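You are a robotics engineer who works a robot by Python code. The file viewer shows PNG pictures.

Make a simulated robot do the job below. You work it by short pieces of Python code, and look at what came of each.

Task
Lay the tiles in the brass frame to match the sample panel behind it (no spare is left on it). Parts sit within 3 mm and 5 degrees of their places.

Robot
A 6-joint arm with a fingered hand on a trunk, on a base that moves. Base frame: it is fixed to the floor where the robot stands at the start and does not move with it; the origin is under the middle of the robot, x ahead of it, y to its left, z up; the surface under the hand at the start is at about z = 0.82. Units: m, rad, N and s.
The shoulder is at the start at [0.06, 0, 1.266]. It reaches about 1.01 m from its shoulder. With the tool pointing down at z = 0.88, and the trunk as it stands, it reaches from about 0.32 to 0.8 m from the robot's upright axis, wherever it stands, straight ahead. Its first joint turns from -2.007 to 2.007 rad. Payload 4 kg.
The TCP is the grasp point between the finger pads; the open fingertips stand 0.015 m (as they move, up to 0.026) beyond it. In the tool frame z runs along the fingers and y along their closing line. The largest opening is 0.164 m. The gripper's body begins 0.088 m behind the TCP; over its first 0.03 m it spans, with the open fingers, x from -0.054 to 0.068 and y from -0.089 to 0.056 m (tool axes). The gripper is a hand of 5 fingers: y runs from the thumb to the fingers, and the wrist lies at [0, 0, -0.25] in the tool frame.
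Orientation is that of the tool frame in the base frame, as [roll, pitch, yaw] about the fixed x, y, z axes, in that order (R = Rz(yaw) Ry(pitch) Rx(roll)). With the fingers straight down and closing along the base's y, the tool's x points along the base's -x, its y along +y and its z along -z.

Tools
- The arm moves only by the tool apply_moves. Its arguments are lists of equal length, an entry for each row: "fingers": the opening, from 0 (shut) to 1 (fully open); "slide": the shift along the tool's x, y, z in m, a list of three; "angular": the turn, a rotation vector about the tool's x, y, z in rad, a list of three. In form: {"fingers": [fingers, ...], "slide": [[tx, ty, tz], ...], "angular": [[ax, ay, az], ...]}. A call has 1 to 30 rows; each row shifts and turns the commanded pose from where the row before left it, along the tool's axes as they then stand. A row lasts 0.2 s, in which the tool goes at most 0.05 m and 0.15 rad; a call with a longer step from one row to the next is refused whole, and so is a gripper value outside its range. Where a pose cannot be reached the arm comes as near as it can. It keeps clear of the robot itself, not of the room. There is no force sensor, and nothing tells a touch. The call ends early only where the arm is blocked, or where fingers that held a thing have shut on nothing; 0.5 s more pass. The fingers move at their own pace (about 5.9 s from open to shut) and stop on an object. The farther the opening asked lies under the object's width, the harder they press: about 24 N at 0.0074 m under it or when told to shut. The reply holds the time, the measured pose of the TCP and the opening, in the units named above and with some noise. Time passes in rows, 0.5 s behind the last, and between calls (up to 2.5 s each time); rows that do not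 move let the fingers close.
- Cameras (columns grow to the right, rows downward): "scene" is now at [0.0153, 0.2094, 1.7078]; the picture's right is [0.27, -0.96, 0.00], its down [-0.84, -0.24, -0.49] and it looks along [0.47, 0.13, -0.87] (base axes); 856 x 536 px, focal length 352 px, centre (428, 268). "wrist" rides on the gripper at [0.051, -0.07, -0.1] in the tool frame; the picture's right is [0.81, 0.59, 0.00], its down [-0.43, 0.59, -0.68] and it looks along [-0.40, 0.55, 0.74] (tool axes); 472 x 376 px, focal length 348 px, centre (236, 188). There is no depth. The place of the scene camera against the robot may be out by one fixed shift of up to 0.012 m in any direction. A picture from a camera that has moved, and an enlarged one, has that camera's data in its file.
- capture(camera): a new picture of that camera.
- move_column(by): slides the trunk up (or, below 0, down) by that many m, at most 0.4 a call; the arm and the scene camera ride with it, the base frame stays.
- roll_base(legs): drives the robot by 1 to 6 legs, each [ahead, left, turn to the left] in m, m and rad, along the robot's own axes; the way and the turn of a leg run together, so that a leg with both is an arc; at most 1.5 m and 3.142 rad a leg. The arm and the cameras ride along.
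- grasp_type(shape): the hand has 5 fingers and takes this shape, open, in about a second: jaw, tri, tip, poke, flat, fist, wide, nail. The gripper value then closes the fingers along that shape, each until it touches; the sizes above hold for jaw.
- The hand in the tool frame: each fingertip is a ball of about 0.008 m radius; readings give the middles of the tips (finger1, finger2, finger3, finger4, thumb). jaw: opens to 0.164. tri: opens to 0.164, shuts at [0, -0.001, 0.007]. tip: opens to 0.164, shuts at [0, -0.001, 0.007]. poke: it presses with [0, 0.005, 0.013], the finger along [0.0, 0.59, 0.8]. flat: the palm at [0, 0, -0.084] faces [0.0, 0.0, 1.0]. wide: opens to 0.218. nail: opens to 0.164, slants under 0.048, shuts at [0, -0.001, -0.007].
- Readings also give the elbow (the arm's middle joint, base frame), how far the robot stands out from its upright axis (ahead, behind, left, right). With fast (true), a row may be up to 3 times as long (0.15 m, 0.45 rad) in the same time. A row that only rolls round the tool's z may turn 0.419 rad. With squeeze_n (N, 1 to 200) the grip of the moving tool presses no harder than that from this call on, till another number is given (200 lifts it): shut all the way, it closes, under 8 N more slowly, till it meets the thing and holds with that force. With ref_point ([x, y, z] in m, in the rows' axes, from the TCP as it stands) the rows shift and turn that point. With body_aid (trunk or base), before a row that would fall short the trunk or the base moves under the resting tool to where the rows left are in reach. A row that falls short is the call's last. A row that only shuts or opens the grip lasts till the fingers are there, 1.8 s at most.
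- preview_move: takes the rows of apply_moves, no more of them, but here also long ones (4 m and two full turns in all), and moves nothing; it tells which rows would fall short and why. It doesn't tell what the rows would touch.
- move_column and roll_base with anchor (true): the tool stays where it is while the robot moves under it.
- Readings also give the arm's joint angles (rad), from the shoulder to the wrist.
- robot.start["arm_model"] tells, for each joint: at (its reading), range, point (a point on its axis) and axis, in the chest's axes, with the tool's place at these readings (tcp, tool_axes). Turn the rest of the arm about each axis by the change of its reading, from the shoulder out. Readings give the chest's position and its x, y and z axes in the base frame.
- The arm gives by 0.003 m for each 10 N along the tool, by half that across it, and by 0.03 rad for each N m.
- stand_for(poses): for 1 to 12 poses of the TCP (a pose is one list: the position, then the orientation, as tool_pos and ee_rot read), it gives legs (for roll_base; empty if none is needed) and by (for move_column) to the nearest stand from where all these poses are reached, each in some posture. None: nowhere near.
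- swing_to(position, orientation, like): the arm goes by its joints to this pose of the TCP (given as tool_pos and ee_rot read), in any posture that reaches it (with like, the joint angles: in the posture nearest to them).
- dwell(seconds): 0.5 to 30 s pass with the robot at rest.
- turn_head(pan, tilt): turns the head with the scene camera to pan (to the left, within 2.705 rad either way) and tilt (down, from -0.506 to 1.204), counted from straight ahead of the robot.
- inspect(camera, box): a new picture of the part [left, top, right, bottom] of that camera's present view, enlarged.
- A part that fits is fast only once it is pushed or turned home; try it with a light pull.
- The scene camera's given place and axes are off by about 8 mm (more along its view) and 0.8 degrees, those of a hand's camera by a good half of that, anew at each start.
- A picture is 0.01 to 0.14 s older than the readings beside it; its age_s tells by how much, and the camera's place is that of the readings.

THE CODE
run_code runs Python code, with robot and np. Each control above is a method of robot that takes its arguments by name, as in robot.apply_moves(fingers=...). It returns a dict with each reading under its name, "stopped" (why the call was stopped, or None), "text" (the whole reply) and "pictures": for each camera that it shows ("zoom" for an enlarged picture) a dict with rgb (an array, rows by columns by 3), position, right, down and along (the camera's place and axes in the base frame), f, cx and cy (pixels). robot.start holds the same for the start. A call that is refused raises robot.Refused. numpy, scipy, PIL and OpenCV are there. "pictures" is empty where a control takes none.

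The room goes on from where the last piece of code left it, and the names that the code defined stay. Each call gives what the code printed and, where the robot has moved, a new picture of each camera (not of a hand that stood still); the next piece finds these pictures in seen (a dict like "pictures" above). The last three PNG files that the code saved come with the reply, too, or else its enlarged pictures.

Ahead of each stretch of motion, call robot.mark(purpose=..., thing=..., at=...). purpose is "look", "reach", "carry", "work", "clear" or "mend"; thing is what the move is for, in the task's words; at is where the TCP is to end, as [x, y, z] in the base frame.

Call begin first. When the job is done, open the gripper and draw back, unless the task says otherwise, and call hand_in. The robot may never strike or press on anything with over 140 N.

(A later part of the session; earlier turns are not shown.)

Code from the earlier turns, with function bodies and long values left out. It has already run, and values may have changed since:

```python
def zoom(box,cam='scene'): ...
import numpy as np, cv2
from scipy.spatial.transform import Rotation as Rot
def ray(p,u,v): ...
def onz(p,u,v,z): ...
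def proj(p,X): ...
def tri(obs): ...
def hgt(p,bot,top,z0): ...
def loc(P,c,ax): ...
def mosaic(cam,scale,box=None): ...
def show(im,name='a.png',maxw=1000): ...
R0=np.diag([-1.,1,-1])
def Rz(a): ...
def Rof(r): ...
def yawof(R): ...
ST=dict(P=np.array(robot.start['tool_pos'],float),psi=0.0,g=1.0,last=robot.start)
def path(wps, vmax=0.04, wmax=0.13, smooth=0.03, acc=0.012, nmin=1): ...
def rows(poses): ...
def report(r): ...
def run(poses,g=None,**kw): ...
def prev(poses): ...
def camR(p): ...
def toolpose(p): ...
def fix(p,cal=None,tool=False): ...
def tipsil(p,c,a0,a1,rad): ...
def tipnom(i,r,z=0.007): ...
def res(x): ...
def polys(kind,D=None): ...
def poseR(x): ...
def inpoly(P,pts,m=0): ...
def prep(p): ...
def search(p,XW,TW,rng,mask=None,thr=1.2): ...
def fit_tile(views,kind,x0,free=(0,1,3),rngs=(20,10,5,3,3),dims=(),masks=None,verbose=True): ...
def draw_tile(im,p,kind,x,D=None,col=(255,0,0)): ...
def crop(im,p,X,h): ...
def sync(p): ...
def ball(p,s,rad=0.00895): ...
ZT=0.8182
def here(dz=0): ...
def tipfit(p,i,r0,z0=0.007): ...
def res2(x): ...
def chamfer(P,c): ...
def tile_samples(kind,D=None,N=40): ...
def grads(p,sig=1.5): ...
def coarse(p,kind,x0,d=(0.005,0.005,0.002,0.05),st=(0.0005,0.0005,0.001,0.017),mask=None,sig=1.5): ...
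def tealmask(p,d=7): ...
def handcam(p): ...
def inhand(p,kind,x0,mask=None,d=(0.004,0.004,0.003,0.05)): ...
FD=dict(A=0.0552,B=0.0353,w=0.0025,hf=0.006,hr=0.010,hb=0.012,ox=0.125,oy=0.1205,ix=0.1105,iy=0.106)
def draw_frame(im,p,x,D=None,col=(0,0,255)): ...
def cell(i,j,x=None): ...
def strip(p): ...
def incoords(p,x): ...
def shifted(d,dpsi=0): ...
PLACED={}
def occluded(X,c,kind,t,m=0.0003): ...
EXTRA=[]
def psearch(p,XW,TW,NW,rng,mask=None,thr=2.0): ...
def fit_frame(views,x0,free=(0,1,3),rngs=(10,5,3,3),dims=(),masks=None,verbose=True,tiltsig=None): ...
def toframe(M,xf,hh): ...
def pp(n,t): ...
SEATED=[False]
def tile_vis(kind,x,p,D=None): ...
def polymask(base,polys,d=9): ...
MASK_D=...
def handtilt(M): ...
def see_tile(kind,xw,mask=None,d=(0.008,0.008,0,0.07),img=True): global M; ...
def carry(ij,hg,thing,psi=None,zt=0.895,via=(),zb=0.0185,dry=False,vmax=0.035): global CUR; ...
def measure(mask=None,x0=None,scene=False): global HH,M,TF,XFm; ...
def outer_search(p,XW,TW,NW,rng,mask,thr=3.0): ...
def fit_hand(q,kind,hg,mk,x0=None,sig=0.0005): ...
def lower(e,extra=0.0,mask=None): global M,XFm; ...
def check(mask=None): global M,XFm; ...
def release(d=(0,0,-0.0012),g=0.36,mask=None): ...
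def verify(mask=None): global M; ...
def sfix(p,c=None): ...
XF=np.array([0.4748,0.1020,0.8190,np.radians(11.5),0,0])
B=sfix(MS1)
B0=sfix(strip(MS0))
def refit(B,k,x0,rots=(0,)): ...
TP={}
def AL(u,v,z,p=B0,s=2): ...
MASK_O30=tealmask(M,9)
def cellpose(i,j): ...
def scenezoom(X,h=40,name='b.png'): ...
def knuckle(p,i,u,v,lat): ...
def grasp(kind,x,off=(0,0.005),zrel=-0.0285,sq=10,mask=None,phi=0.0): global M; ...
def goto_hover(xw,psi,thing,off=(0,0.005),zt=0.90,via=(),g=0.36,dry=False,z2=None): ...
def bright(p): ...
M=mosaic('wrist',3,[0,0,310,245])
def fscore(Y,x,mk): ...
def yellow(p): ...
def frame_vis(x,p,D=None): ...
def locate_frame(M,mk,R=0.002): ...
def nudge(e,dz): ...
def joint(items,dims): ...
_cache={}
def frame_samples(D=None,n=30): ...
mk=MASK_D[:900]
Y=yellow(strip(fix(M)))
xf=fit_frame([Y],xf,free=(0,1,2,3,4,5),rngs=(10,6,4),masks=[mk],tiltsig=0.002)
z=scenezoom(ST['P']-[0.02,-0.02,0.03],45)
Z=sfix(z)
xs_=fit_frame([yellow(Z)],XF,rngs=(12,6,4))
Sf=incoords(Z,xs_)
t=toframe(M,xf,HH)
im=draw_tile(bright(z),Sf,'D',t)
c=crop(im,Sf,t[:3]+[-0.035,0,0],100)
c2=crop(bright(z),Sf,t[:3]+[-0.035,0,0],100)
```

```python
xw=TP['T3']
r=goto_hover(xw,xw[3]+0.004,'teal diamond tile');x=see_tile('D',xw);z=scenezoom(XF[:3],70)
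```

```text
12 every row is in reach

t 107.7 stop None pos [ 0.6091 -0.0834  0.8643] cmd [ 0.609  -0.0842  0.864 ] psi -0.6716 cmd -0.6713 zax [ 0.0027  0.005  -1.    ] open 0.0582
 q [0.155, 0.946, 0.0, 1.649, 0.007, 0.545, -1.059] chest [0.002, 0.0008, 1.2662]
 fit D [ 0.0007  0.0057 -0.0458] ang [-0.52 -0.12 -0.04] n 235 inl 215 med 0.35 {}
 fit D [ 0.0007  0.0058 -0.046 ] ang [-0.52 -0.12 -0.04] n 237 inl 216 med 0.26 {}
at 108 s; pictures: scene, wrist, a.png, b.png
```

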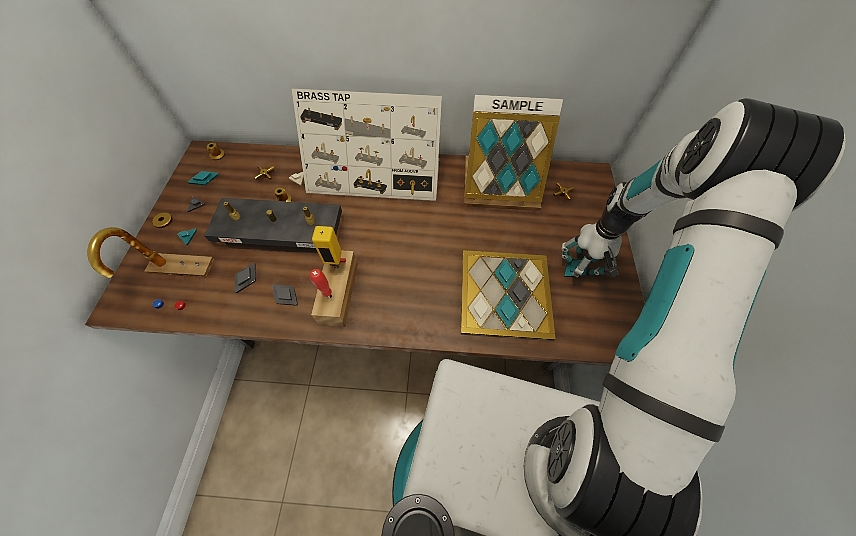

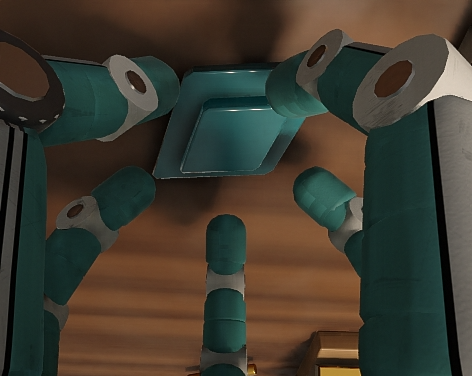

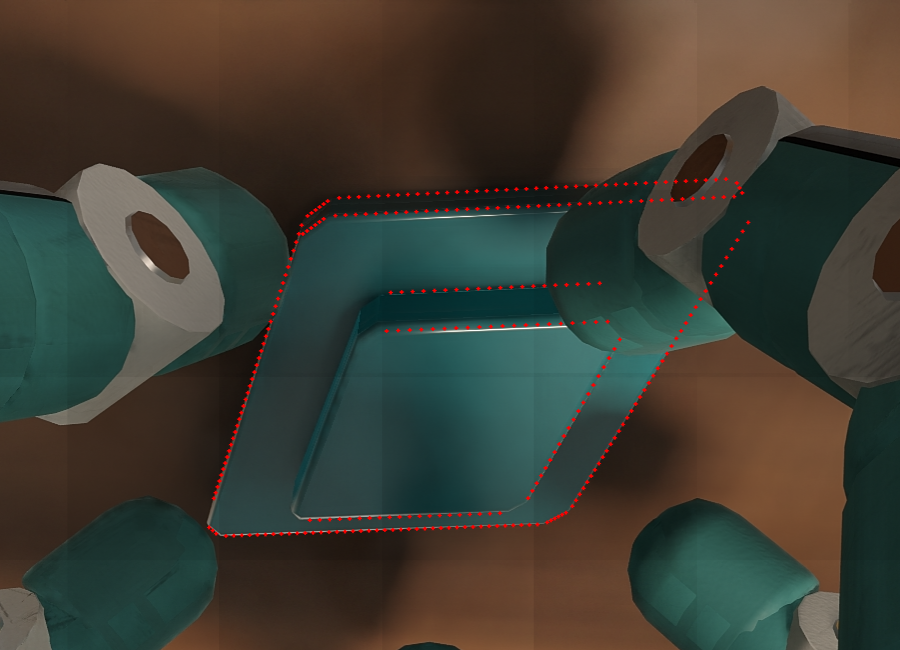

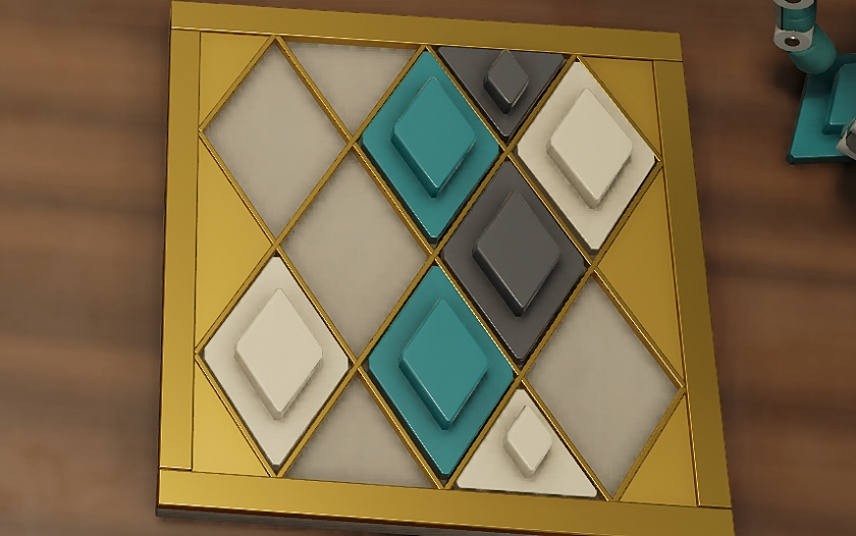

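```python
hg=grasp('D',x)
```

```text
t 110.7 stop None pos [ 0.6098 -0.0822  0.8489] cmd [ 0.6101 -0.0839  0.8465] psi -0.6866 cmd -0.6803 zax [ 0.0038  0.0015 -1.    ] open 0.0269
 q [0.154, 0.983, 0.0, 1.628, 0.007, 0.527, -1.044] chest [0.0015, 0.001, 1.2663]
[[0.0201, -0.0083, 0.0061], [0.0136, 0.0178, 0.0058], [-0.013, 0.0175, 0.006], [-0.019, -0.0077, 0.0055], [0.0003, -0.0152, 0.0044]]
 fit D [ 0.0006  0.0046 -0.0313] ang [0.41 0.   0.  ] n 124 inl 110 med 0.44 {}
 fit D [ 0.0005  0.0046 -0.0313] ang [1.   0.24 0.62] n 122 inl 113 med 0.41 {}
at 111 s; pictures: scene, wrist, a.png
```

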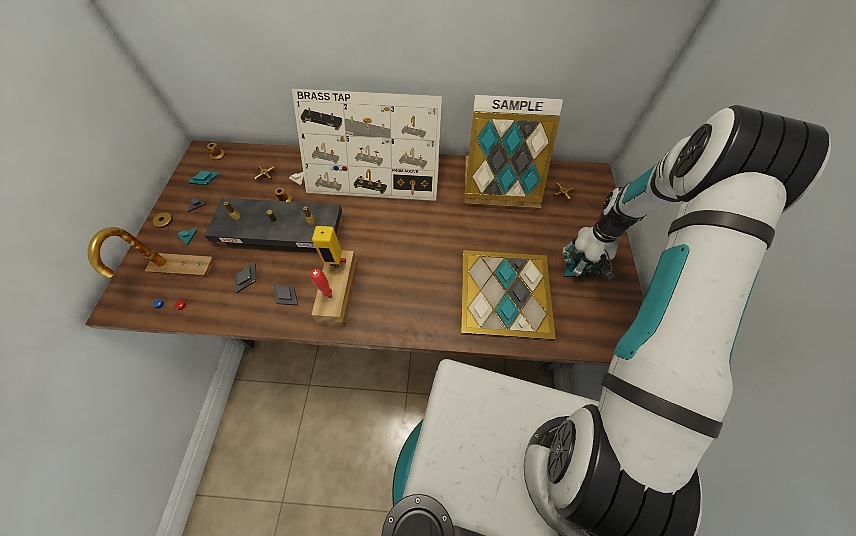

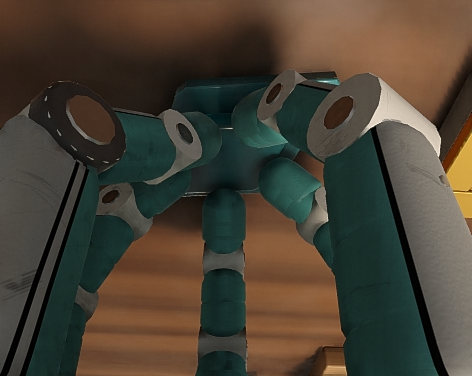

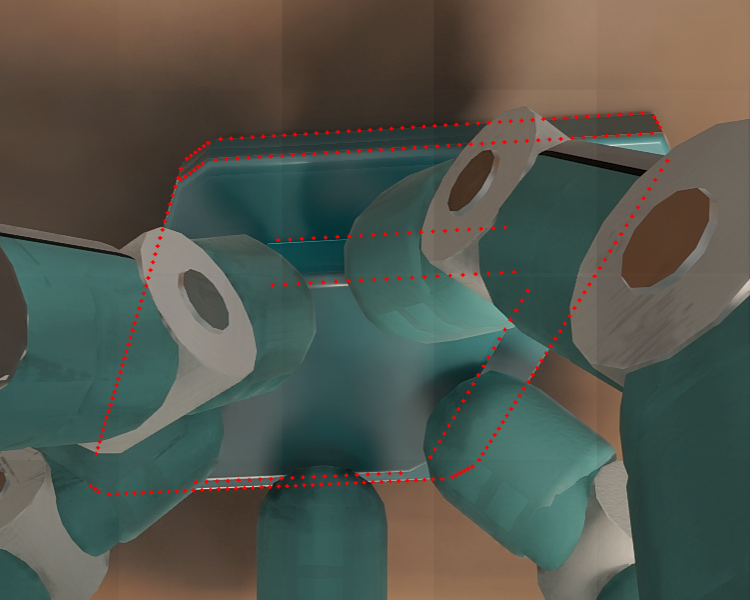

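```python
def survey(z,verbose=True):
    Z=sfix(z);xs_=fit_frame([yellow(Z)],XF,rngs=(25,12,6,4),verbose=False);xs_=fit_frame([yellow(Z)],xs_,free=(0,1,2,3),rngs=(6,4));Sf=incoords(Z,xs_);out={};SEATED[0]=True
    try:
        for ij in PLACED:
            k='D' if abs(ij[0])<2 else 'T';out[ij]=fit_tile([Sf],k,cellpose(*ij),rngs=(3,2,2),verbose=False)
            if verbose: pp(str(ij),(out[ij]-cellpose(*ij))[:4])
    finally: SEATED[0]=False
    return out,Sf
LAID,_=survey(z)
def scenecheck(t,kind,off=(-0.035,0,0),h=100):
    z=scenezoom(XF[:3]+Rz(XF[3])@(t[:3]+[-0.02,0,0]),50);Z=sfix(z);EXTRA[:]=[(kind,t)];xs_=fit_frame([yellow(Z)],XF,rngs=(25,12,6,4));Sf=incoords(Z,xs_);EXTRA[:]=[]
    im=draw_tile(bright(z),Sf,kind,t);c=crop(im,Sf,t[:3]+off,h);c2=crop(draw_frame(bright(z),Sf,np.zeros(6)),Sf,t[:3]+off,h);show(cv2.resize(np.hstack([c,c2]),None,fx=3,fy=3,interpolation=cv2.INTER_CUBIC),'b.png',1200);return Sf
r=carry((-1,-2),hg,'teal diamond tile');e=measure();Sf=scenecheck(TF,'D')
```

```text
frame [0.474  0.1021 0.82  ] ang [11.59  0.    0.  ] n 701 inl 701 med 0.20 {}
(-1, 2) mm [-0.58  0.26  0.  ] deg [-0.06]
(-1, 0) mm [ 0.33 -0.22  0.  ] deg [0.37]
(1, 0) mm [ 0.4  -0.06  0.  ] deg [-0.18]
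(-2, -1) mm [-0.11  0.9   0.  ] deg [-0.07]
(0, -1) mm [0.26 0.18 0.  ] deg [-0.18]
(2, -1) mm [0.3  0.62 0.  ] deg [0.17]
(1, -2) mm [ 0.62 -0.29  0.  ] deg [0.13]
14 every row is in reach

t 114.1 stop None pos [0.4335 0.0194 0.8711] cmd [0.4354 0.017  0.8693] psi 0.1906 cmd 0.1979 zax [-0.0025 -0.0031 -1.    ] open 0.0267
 q [-0.047, 0.7, 0.0, 2.248, -0.009, 0.192, -1.705] chest [0.0011, 0.0014, 1.2673]
[[0.017, -0.0093, 0.0047], [0.0136, 0.0178, 0.0058], [-0.0131, 0.0181, 0.0061], [-0.0167, -0.0088, 0.0041], [-0.0005, -0.0141, 0.0033]]
hand n 125 inl 114 mm [  0.59   4.84 -31.3 ] deg [ 0.01 -2.34 -0.  ]
  by edge {2: (38, 0.0), 3: (8, 0.2), 7: (3, 0.0), 8: (6, -0.8), 10: (14, -0.0), 11: (1, 0.2), 12: (32, -0.6), 18: (6, -0.3), 22: (4, -2.8), 30: (11, -0.9), 31: (2, -0.1)}
 scores [62, 62, 62, 62, 62, 62, 62, 62, 62]
 frame [0.4744 0.1022 0.8206] ang [11.47 -0.41 -0.03] n 111 inl 110 med 0.19 {}
TILE mm [-54.95 -70.21  19.16] deg [-0.55 -2.01 -0.12]
ERR mm [ 0.05 -0.21  9.16] deg [-0.55 -2.01 -0.12]
 frame [0.4746 0.1021 0.819 ] ang [11.77  0.    0.  ] n 245 inl 220 med 0.29 {}
at 114 s; pictures: scene, wrist, a.png, b.png
```

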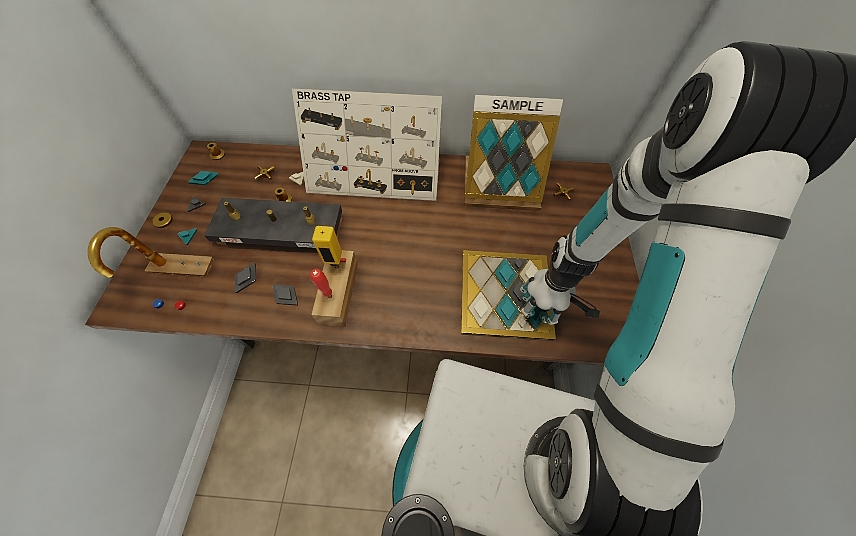

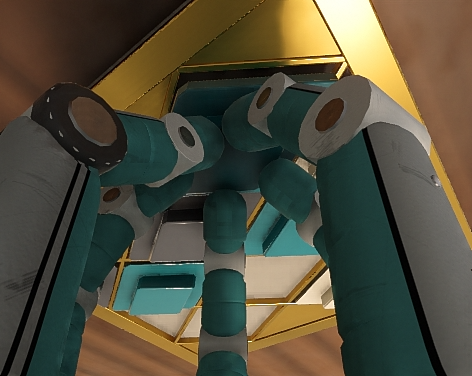

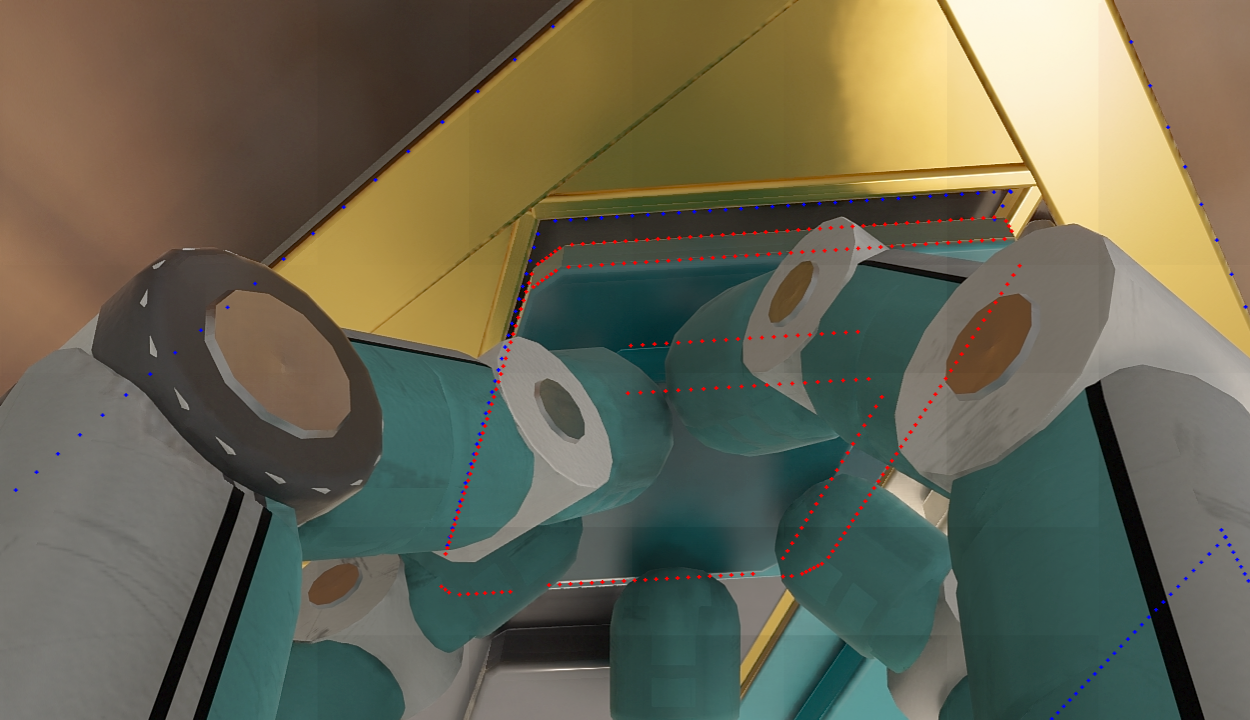

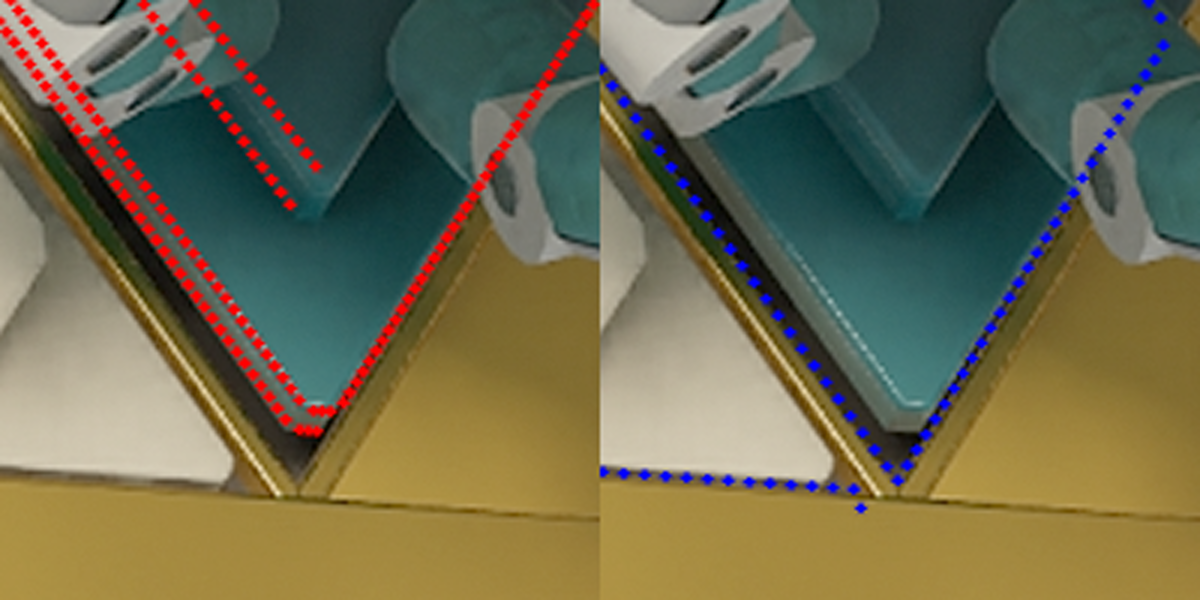

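```python
e[1]=0;e=lower(e,0.0007)
```

```text
t 115.4 stop None pos [0.4345 0.018  0.8622] cmd [0.4353 0.0169 0.8595] psi 0.2016 cmd 0.2075 zax [ 0.0007 -0.0035 -1.    ] open 0.0263
 q [-0.049, 0.728, 0.0, 2.234, -0.003, 0.178, -1.719] chest [0.0008, 0.0012, 1.2674]
[[0.017, -0.0093, 0.0047], [0.0136, 0.0178, 0.0058], [-0.0131, 0.0173, 0.0062], [-0.0168, -0.0106, 0.0049], [0.0008, -0.014, 0.0045]]
 scores [70, 70, 70, 70, 70, 70, 70, 70, 70]
 frame [0.4752 0.1025 0.8197] ang [11.32 -0.14  0.05] n 107 inl 103 med 0.20 {}
ERR if unmoved in hand mm [1.05 0.64 0.76] deg [ 0.09 -2.27 -0.06]
at 115 s; pictures: scene, wrist, a.png
```

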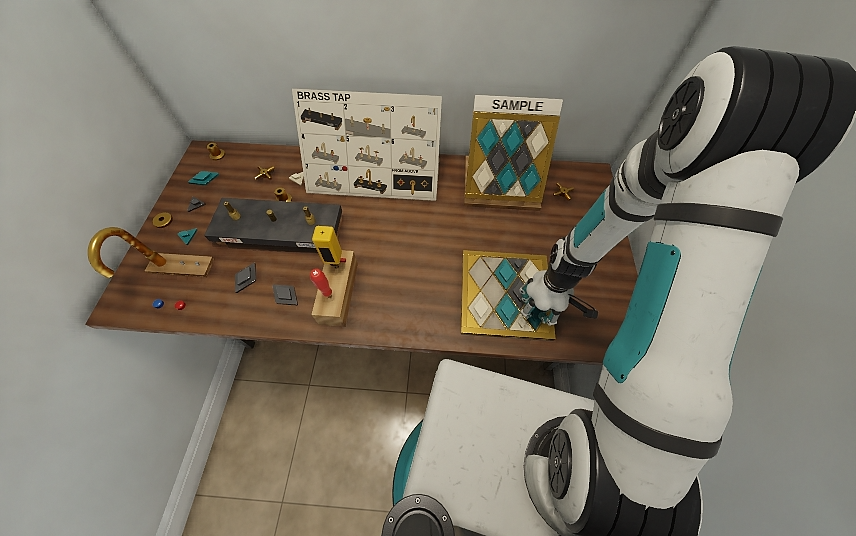

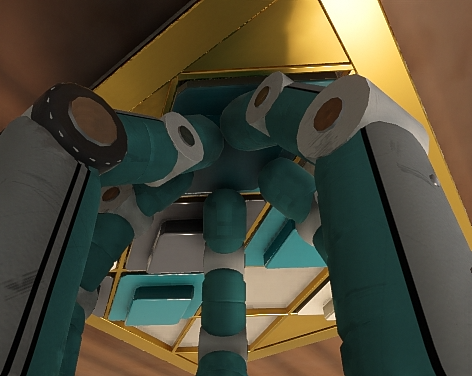

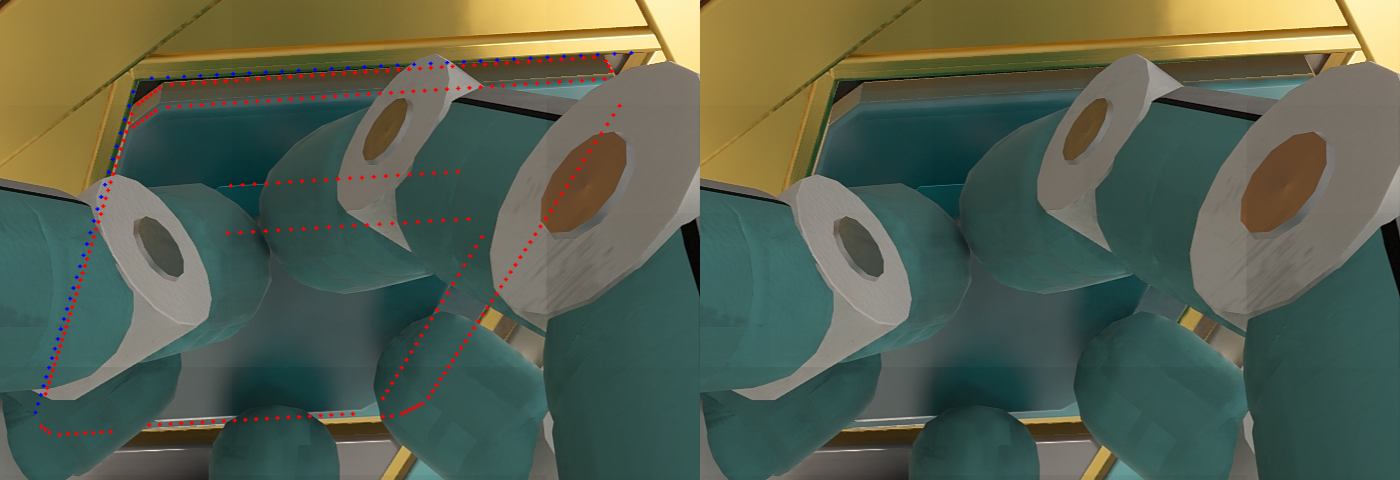

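```python
release((-0.0005,-0.0002,-0.001),g=0.30,mask=MASK_O30)
```

```text
t 116.5 stop None pos [0.434  0.0186 0.859 ] cmd [0.4349 0.0167 0.8585] psi 0.2016 cmd 0.2075 zax [ 0.0001 -0.0057 -1.    ] open 0.0489
 q [-0.049, 0.735, 0.0, 2.234, -0.014, 0.175, -1.709] chest [0.0011, 0.0014, 1.2672]
 scores [21, 12, 21, 21, 21, 12, 21, 13, 21]
 frame [0.4749 0.1019 0.8214] ang [11.   -0.03 -0.01] n 62 inl 62 med 0.04 {}
 fit D [-0.0542 -0.0696  0.01  ] ang [-0.02  0.    0.  ] n 153 inl 124 med 0.39 {}
 fit D [-0.054  -0.0692  0.0095] ang [-0.01  0.    0.  ] n 150 inl 132 med 0.34 {}
 fit D [-0.054  -0.0693  0.0096] ang [0.21 0.11 0.34] n 150 inl 130 med 0.33 {}
at 117 s; pictures: scene, wrist, a.png
```

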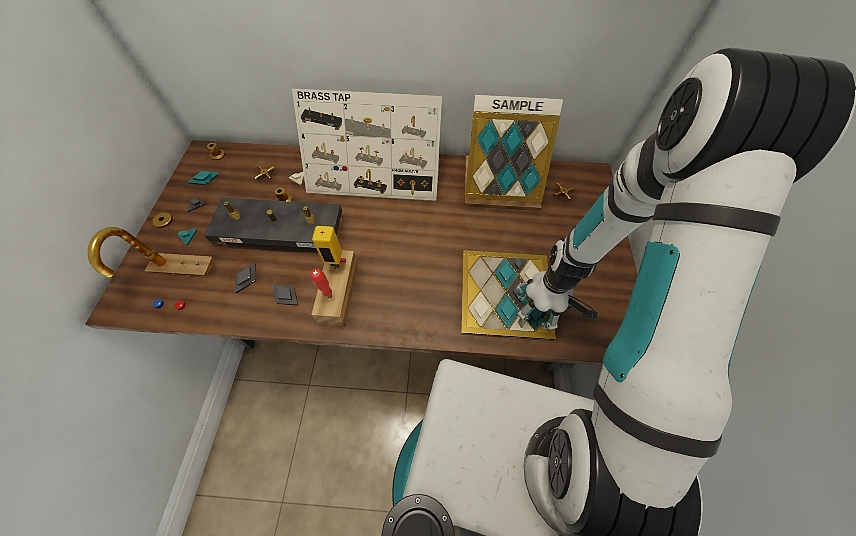

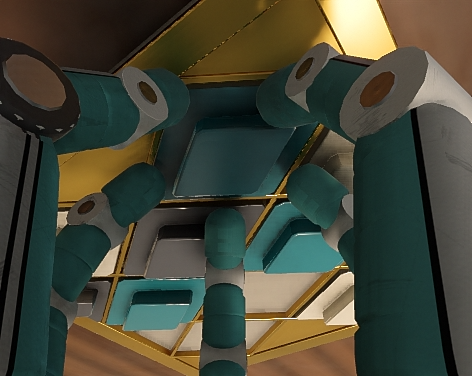

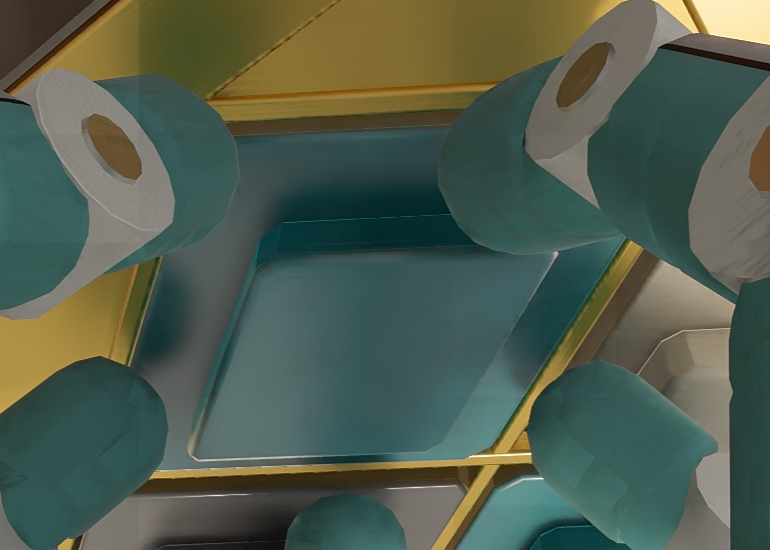

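```python
S=sfix(robot.capture(camera='scene')['pictures']['scene'])
for z in (1.10,1.13,1.166): print('chest',z,onz(S,441,357,z),onz(S,577,398,z),onz(S,404,495,z),'ring',onz(S,525,478,z),onz(S,568,417,z))
for z in (0.1,0.2,0.3): print('base rim',z,onz(S,393,485,z),onz(S,420,422,z))
print('leg',Rz(-0.2)@onz(S,252,345,0),'wall',Rz(-0.2)@onz(S,240,365,0),Rz(-0.2)@onz(S,180,530,0))
def onl(p,u,v,l):
    o,d=ray(p,u,v);n=Rz(0.2)@[0,1,0];return Rz(-0.2)@(o+d*(l-n@o)/(n@d))
print('card top',onl(S,293,89,0.636))
def W(a,l,z): return Rz(0.2)@[a,l,z]
def pose(X,psi): return [float(v) for v in list(X)+list(Rot.from_matrix(Rz(psi)@R0).as_euler('xyz'))]
poses=[pose(W(0.8295,0.984,0.846),-0.86),pose(W(0.721,0.964,0.846),-1.27),pose(W(0.858,0.68,0.846),0),pose(W(0.4785,0.727,0.846),0),pose(W(0.573,0.041,0.858),0.2),pose(W(0.398,0.041,0.858),0.2)]
print(robot.stand_for(poses=poses)['text'])
show(zoom([150,300,470,536]),'a.png')
```

```text
chest 1.1 [0.1815 0.2207 1.1   ] [ 0.1771 -0.0066  1.1   ] [-0.0231  0.2216  1.1   ] ring [0.044  0.0587 1.1   ] [0.1444 0.005  1.1   ]
chest 1.13 [0.1733 0.2199 1.13  ] [0.1691 0.004  1.13  ] [-0.021   0.2207  1.13  ] ring [0.0427 0.0661 1.13  ] [0.138  0.0151 1.13  ]
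chest 1.166 [0.1635 0.2189 1.166 ] [0.1595 0.0168 1.166 ] [-0.0184  0.2197  1.166 ] ring [0.0412 0.0749 1.166 ] [0.1305 0.0272 1.166 ]
base rim 0.1 [-0.0751  0.3011  0.1   ] [0.1677 0.2636 0.1   ]
base rim 0.2 [-0.0692  0.295   0.2   ] [0.1583 0.2599 0.2   ]
base rim 0.3 [-0.0633  0.289   0.3   ] [0.149  0.2562 0.3   ]
leg [0.5111 1.0752 0.    ] wall [0.4117 1.1011 0.    ] [-0.2257  1.1205  0.    ]
card top [0.9526 0.636  1.0739]
legs: [[0.075, 0.6, 0.0], [0.0, 0.0, 0.524]]
by: 0.0
at 117 s; pictures: scene, wrist, a.png
```

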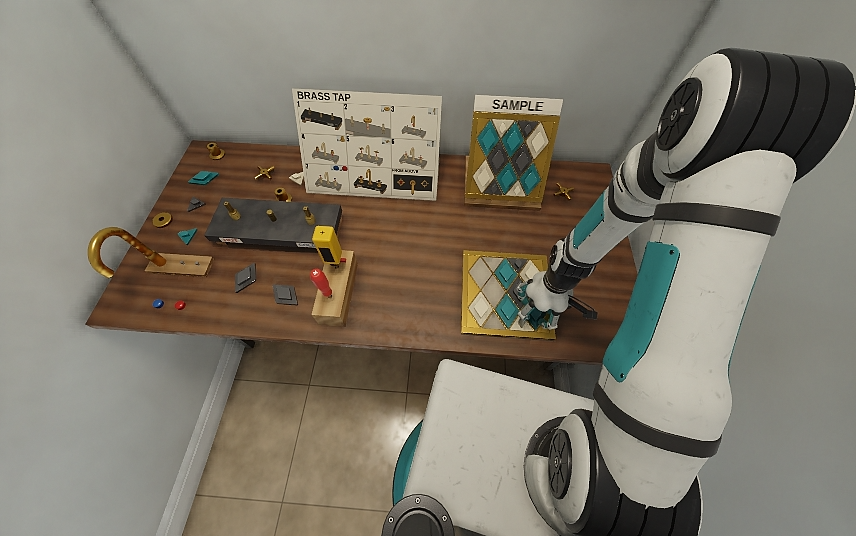

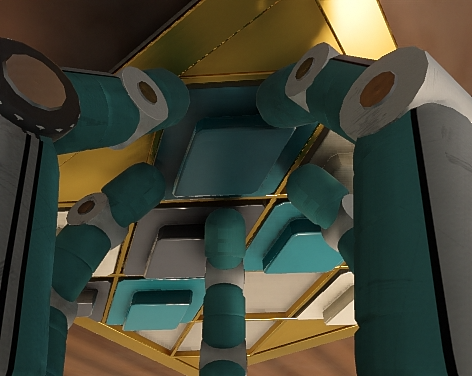

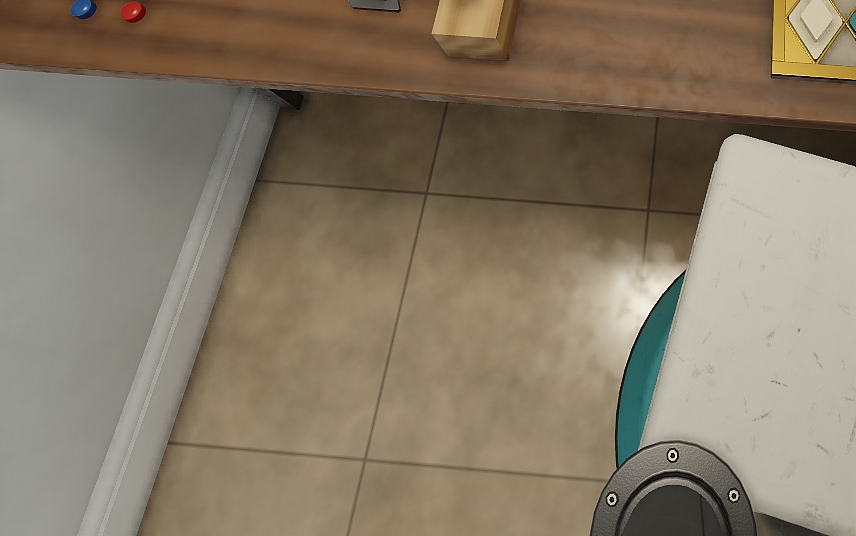

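```python
P=ST['P'];ps=path([[P[0],P[1],0.90,ST['psi']],[0.41,0.0,1.11,0.0]],smooth=0.03);print(prev(ps).split('fingertips')[0])
robot.mark(purpose='clear',thing='teal diamond tile',at=[0.41,0.0,1.11])
r=run(ps,[0.30]*2+[0.36]*(len(ps)-2))
SA=mosaic('scene',4,[70,80,450,340])
b0=np.array(r['robot x, y, heading']);th=0.2-b0[2];d=Rz(-b0[2]-th/2)@(W(0.118,0.65,0)-[b0[0],b0[1],0])*(th/2)/np.sin(th/2);print(b0,d,th)
end=W(0.118+0.41,0.65,1.11)
robot.mark(purpose='reach',thing='grey diamond tile',at=[float(v) for v in end])
r0=r;r=robot.roll_base(legs=[[float(d[0]),float(d[1]),float(th)]]);print(r['text']);b1=np.array(r['robot x, y, heading']);print(Rz(-0.2)@[b1[0],b1[1],0])
```

```text
every row is in reach

t 119.1 stop None pos [0.4109 0.0016 1.1117] cmd [0.41 0.   1.11] psi -0.0086 cmd 0.0000 zax [ 0.003  -0.0004 -1.    ] open 0.0582
 q [-0.002, -0.012, 0.0, 2.363, 0.0, 0.787, -1.562] chest [0.0011, 0.0006, 1.2658]
[ 0.0014  0.0001 -0.003 ] [0.0502 0.6598 0.    ] 0.203
clock: 123.0
tool_pos: [0.3894, 0.7459, 1.1115]
ee_rot: [3.141, 0.003, -2.955]
opening: 0.0582
shape: jaw
fingertips: [[0.0359, -0.0121, 0.0061], [0.0227, 0.0297, 0.0068], [-0.0212, 0.0303, 0.0074], [-0.0357, -0.0112, 0.0076], [-0.0001, -0.038, 0.007]]
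joint angles: [0.0, -0.012, 0.0, 2.365, 0.002, 0.785, -1.564]
elbow: [0.0797, 0.6845, 1.6188]
trunk travel left (down, up): [-0.794, 0.196]
robot x, y, heading: [-0.0157, 0.6691, 0.197]
stands out: [0.486, 0.317, 0.308, 0.309]
chest position: [-0.0131, 0.6681, 1.2666]
chest axes: [[0.9814, 0.192, -0.0007], [-0.192, 0.9814, -0.0005], [0.0006, 0.0006, 1.0]]
head pan, tilt: [0.272, 1.061]
[0.1175 0.6589 0.    ]
at 123 s; pictures: scene, wrist, 856_zoom.png, 857_zoom.png, 858_zoom.png
```

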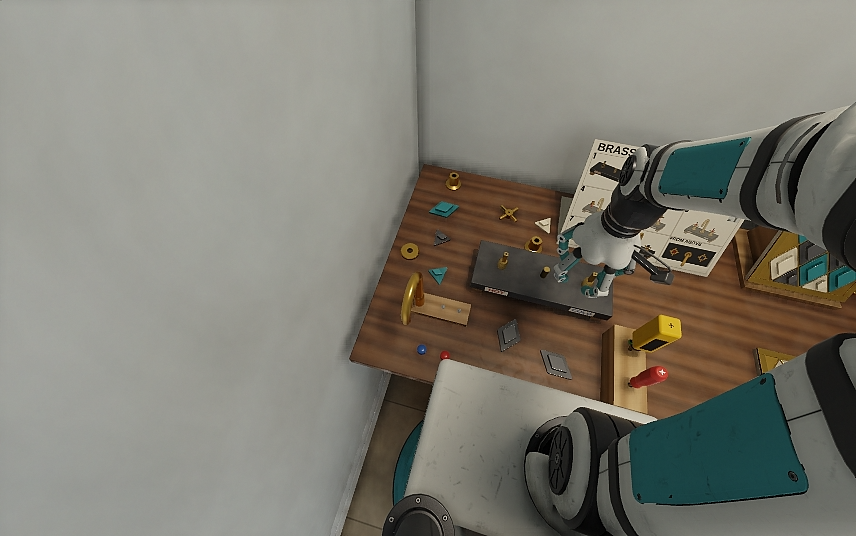

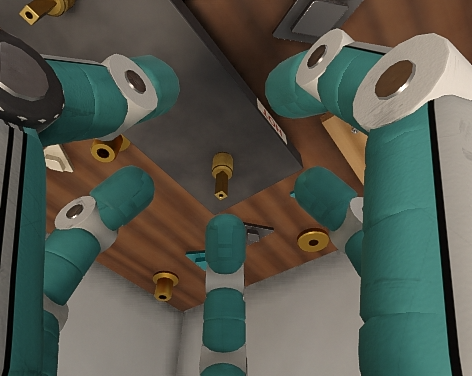

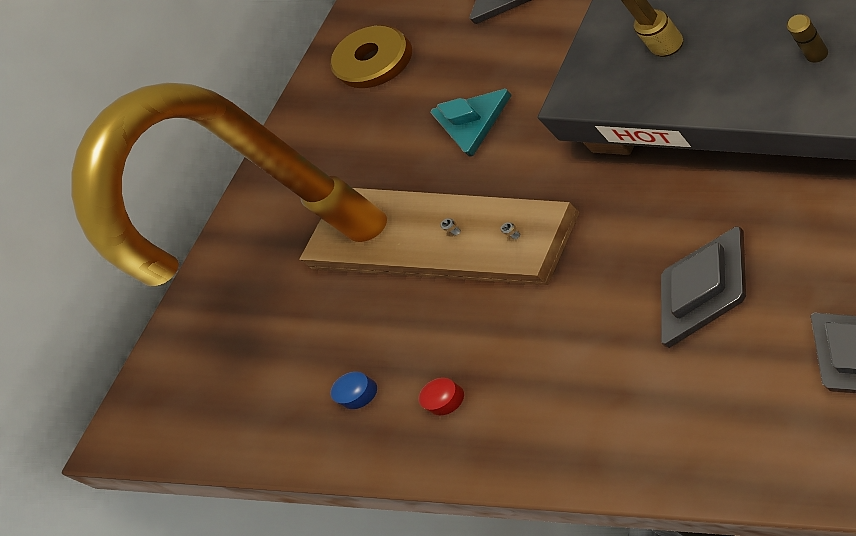

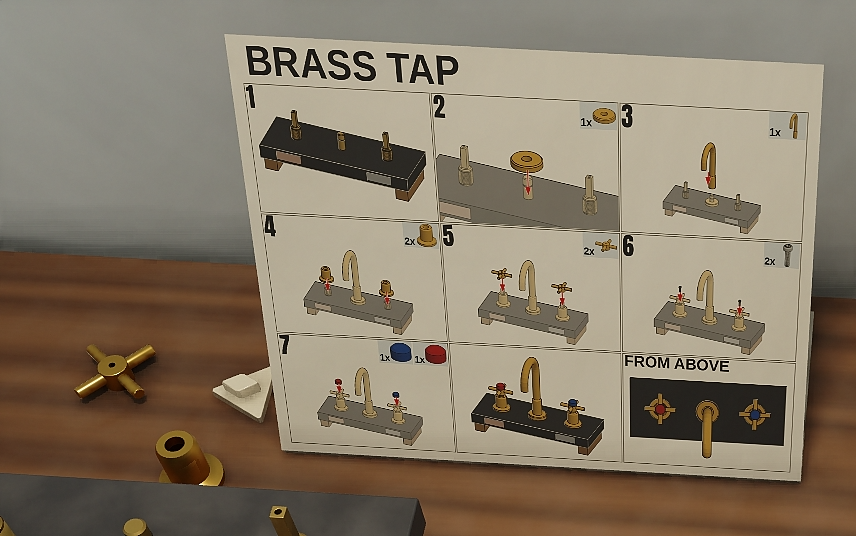

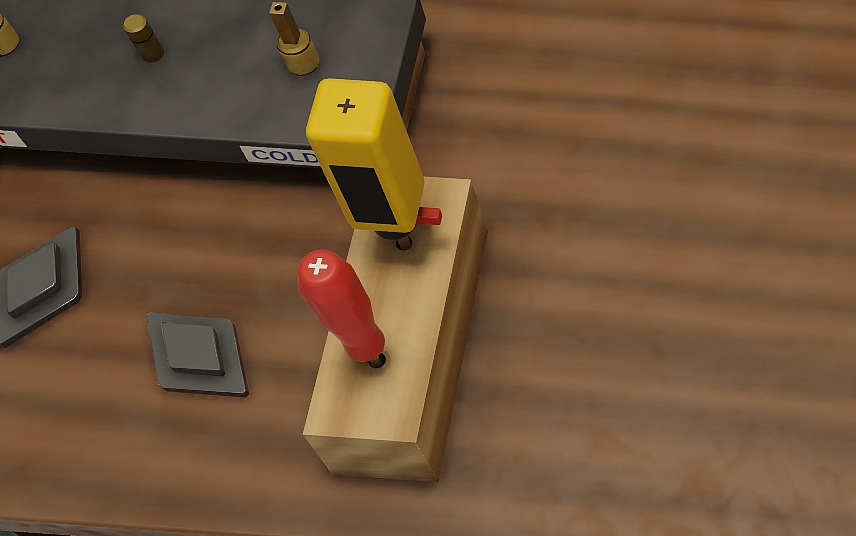

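```python
rB=r
SB=mosaic('scene',5,[380,125,780,400]);B2=sfix(SB)
MWB=mosaic('wrist',3);print(toolpose(MWB))
TQ={};ims=[]
for n in ('T1','G1','G2','g1','t1','w1'):
    k='D' if n[0].isupper() else 'T'
    TQ[n],sc=refit(B2,k,TP[n],(0,) if k=='D' else (0,2.09,-2.09));al=Rz(-0.2)@TQ[n][:3]
    print(n,TQ[n][:2],'yaw %.1f'%np.degrees(TQ[n][3]),'score %.2f'%sc,'a,l',al[:2],'shift',(TQ[n]-TP[n])[[0,1,3]]);ims.append(crop(draw_tile(SB['rgb'].copy(),B2,k,TQ[n]),B2,TQ[n][:3],90))
show(np.hstack(ims),'a.png',1300)
show(SB,'b.png',2000)
zw=zoom([505,180,605,260]);show(zw,'c.png')
```

```text
(array([0.3895, 0.7468, 1.1122]), array([[-0.9827, -0.1853,  0.0032],
       [-0.1853,  0.9827,  0.0025],
       [-0.0036,  0.0018, -1.    ]]))
T1 [0.6187 1.1337] yaw -49.4 score 0.88 a,l [0.8316 0.9881] shift [0.0012 0.0045 0.0033]
G1 [0.3243 0.8094] yaw -1.7 score 0.61 a,l [0.4786 0.7289] shift [-0.0002  0.0017 -0.0047]
G2 [0.306  0.6793] yaw 68.6 score 0.83 a,l [0.4349 0.6049] shift [-0.0005  0.0012 -0.0031]
g1 [0.5164 1.0922] yaw -72.6 score 0.95 a,l [0.7231 0.9678] shift [0.0009 0.0043 0.003 ]
t1 [0.4021 1.0535] yaw 94.1 score 0.57 a,l [0.6034 0.9526] shift [ 0.0003  0.0041 -0.0098]
w1 [0.7032 0.8376] yaw 103.5 score 0.91 a,l [0.8556 0.6812] shift [-0.0033  0.0036  2.1308]
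at 123 s; pictures: a.png, b.png, c.png
```

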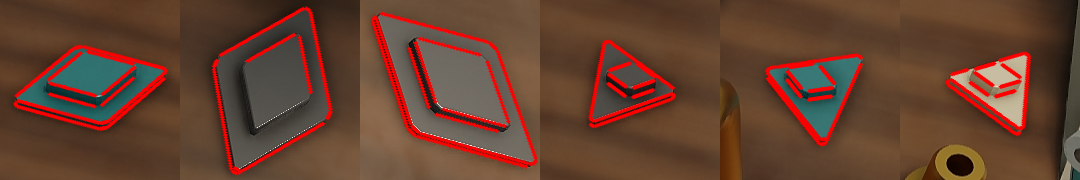

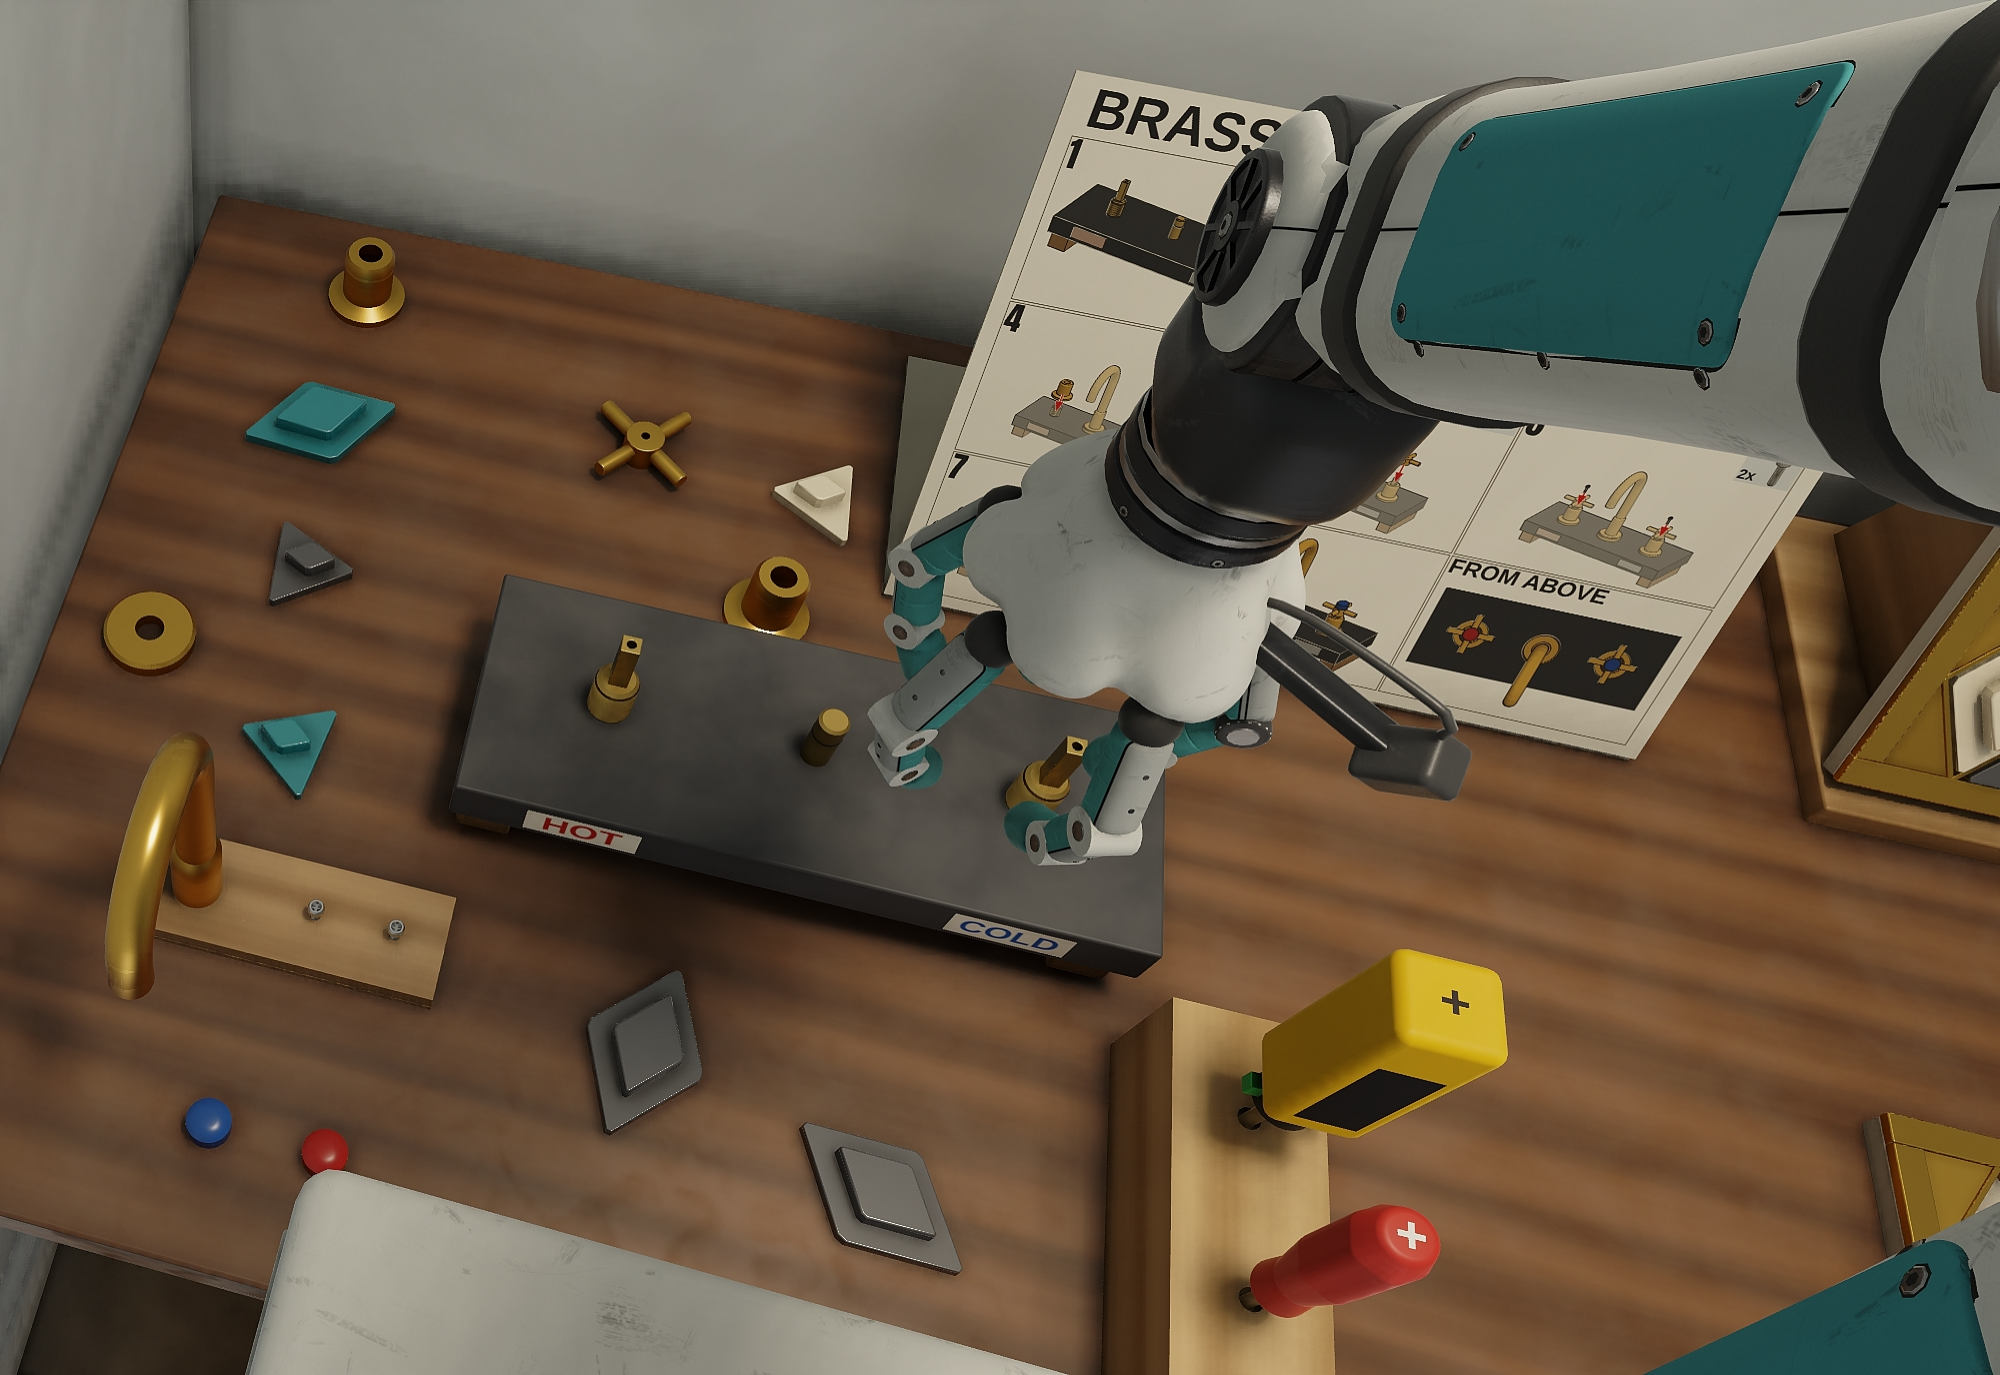

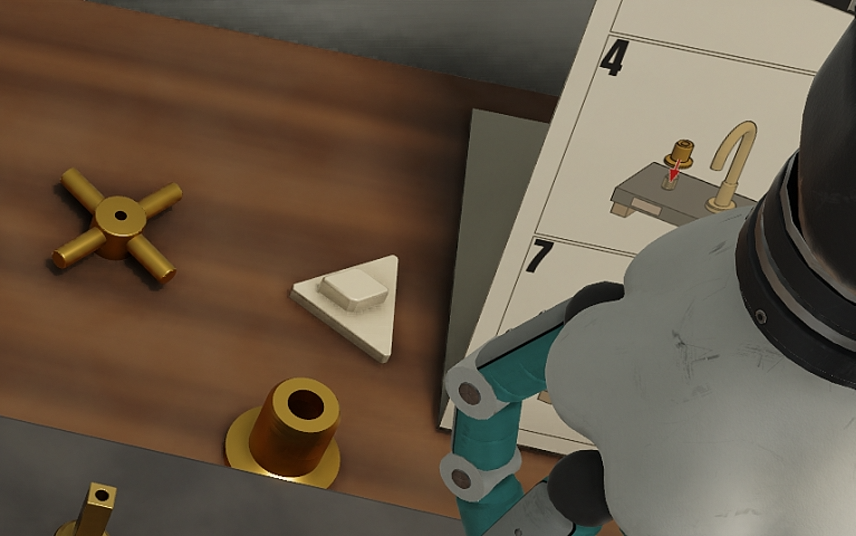

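```python
A1=sfix(SA);ZW=sfix(zw)
def al(X): return Rz(-0.2)@X
print('card base far',al(onz(ZW,473,109,ZT+0.004)),'front',al(onz(ZW,440,427,ZT+0.005)),al(onz(B,783,313,ZT+0.005)))
c=SA['rgb'][10:60,865:915];show(cv2.resize(c,None,fx=10,fy=10,interpolation=cv2.INTER_NEAREST),'a.png')
for n,a,b in [('card top',(A1,890.5,34.5),(1076,70)),('yellow',(B,862,513),(1455,1002)),('red',(B,827,714),(1411,1234)),('stemR',(B,778,389),(1077,746)),('stemL',(B,381,366),(632,645)),('tapFL',(B,359,338),(505,575)),('tapNL',(B,272,526),(455,786)),('sleeve2',(B,649,304),(784,576)),('sleeve1',(B,307,77),(371,253)),('spout top',(B0,85*2,280*2),(165,800)),('table FL',(B,210,52),(220,196)),('cross',(B,569,206),(646,436))]:
    X,d=tri([a,(B2,*b)]);print(n,al(X),round(d[0],4))
print('wall corner',al(onz(B2,195,262,ZT)))
# hand outline from this picture
P,R=toolpose(MWB);im=SB['rgb'].copy()
def ring(r,z,col):
    a=np.linspace(0,2*np.pi,90);X=np.c_[r*np.cos(a),r*np.sin(a),np.full(90,z)]@R.T+P
    for u,v in proj(B2,X): cv2.circle(im,(int(u),int(v)),2,col,-1)
ring(0.038,0.007,(255,255,0));ring(0.072,-0.042,(255,0,255));ring(0.056,-0.1,(255,0,0));ring(0.03,-0.165,(0,255,0));ring(0.04,-0.21,(0,128,255))
show(im[50:950,800:1550],'b.png');show(MWB['rgb'][350:620,80:450],'c.png')
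```

```text
card base far [0.9858 0.6357 0.8222] front [0.7955 0.6349 0.8232] [0.7938 0.6324 0.8232]
card top [0.95   0.6354 1.0784] 0.0011
yellow [0.4962 0.459  1.0436] 0.0001
red [0.4097 0.4629 1.0135] 0.0001
stemR [0.6443 0.5649 0.9376] 0.0
stemL [0.644  0.7849 0.936 ] 0.0003
tapFL [0.7128 0.8548 0.8725] 0.0004
tapNL [0.5758 0.8545 0.8721] 0.0002
sleeve2 [0.767  0.7001 0.856 ] 0.0004
sleeve1 [0.9465 0.9854 0.8543] 0.0009
spout top [0.4831 0.9786 0.9875] 0.0098
table FL [1.0114 1.1043 0.8109] 0.001
cross [0.8659 0.7902 0.8324] 0.0007
wall corner [0.9427 1.1021 0.8182]
at 123 s; pictures: a.png, b.png, c.png
```

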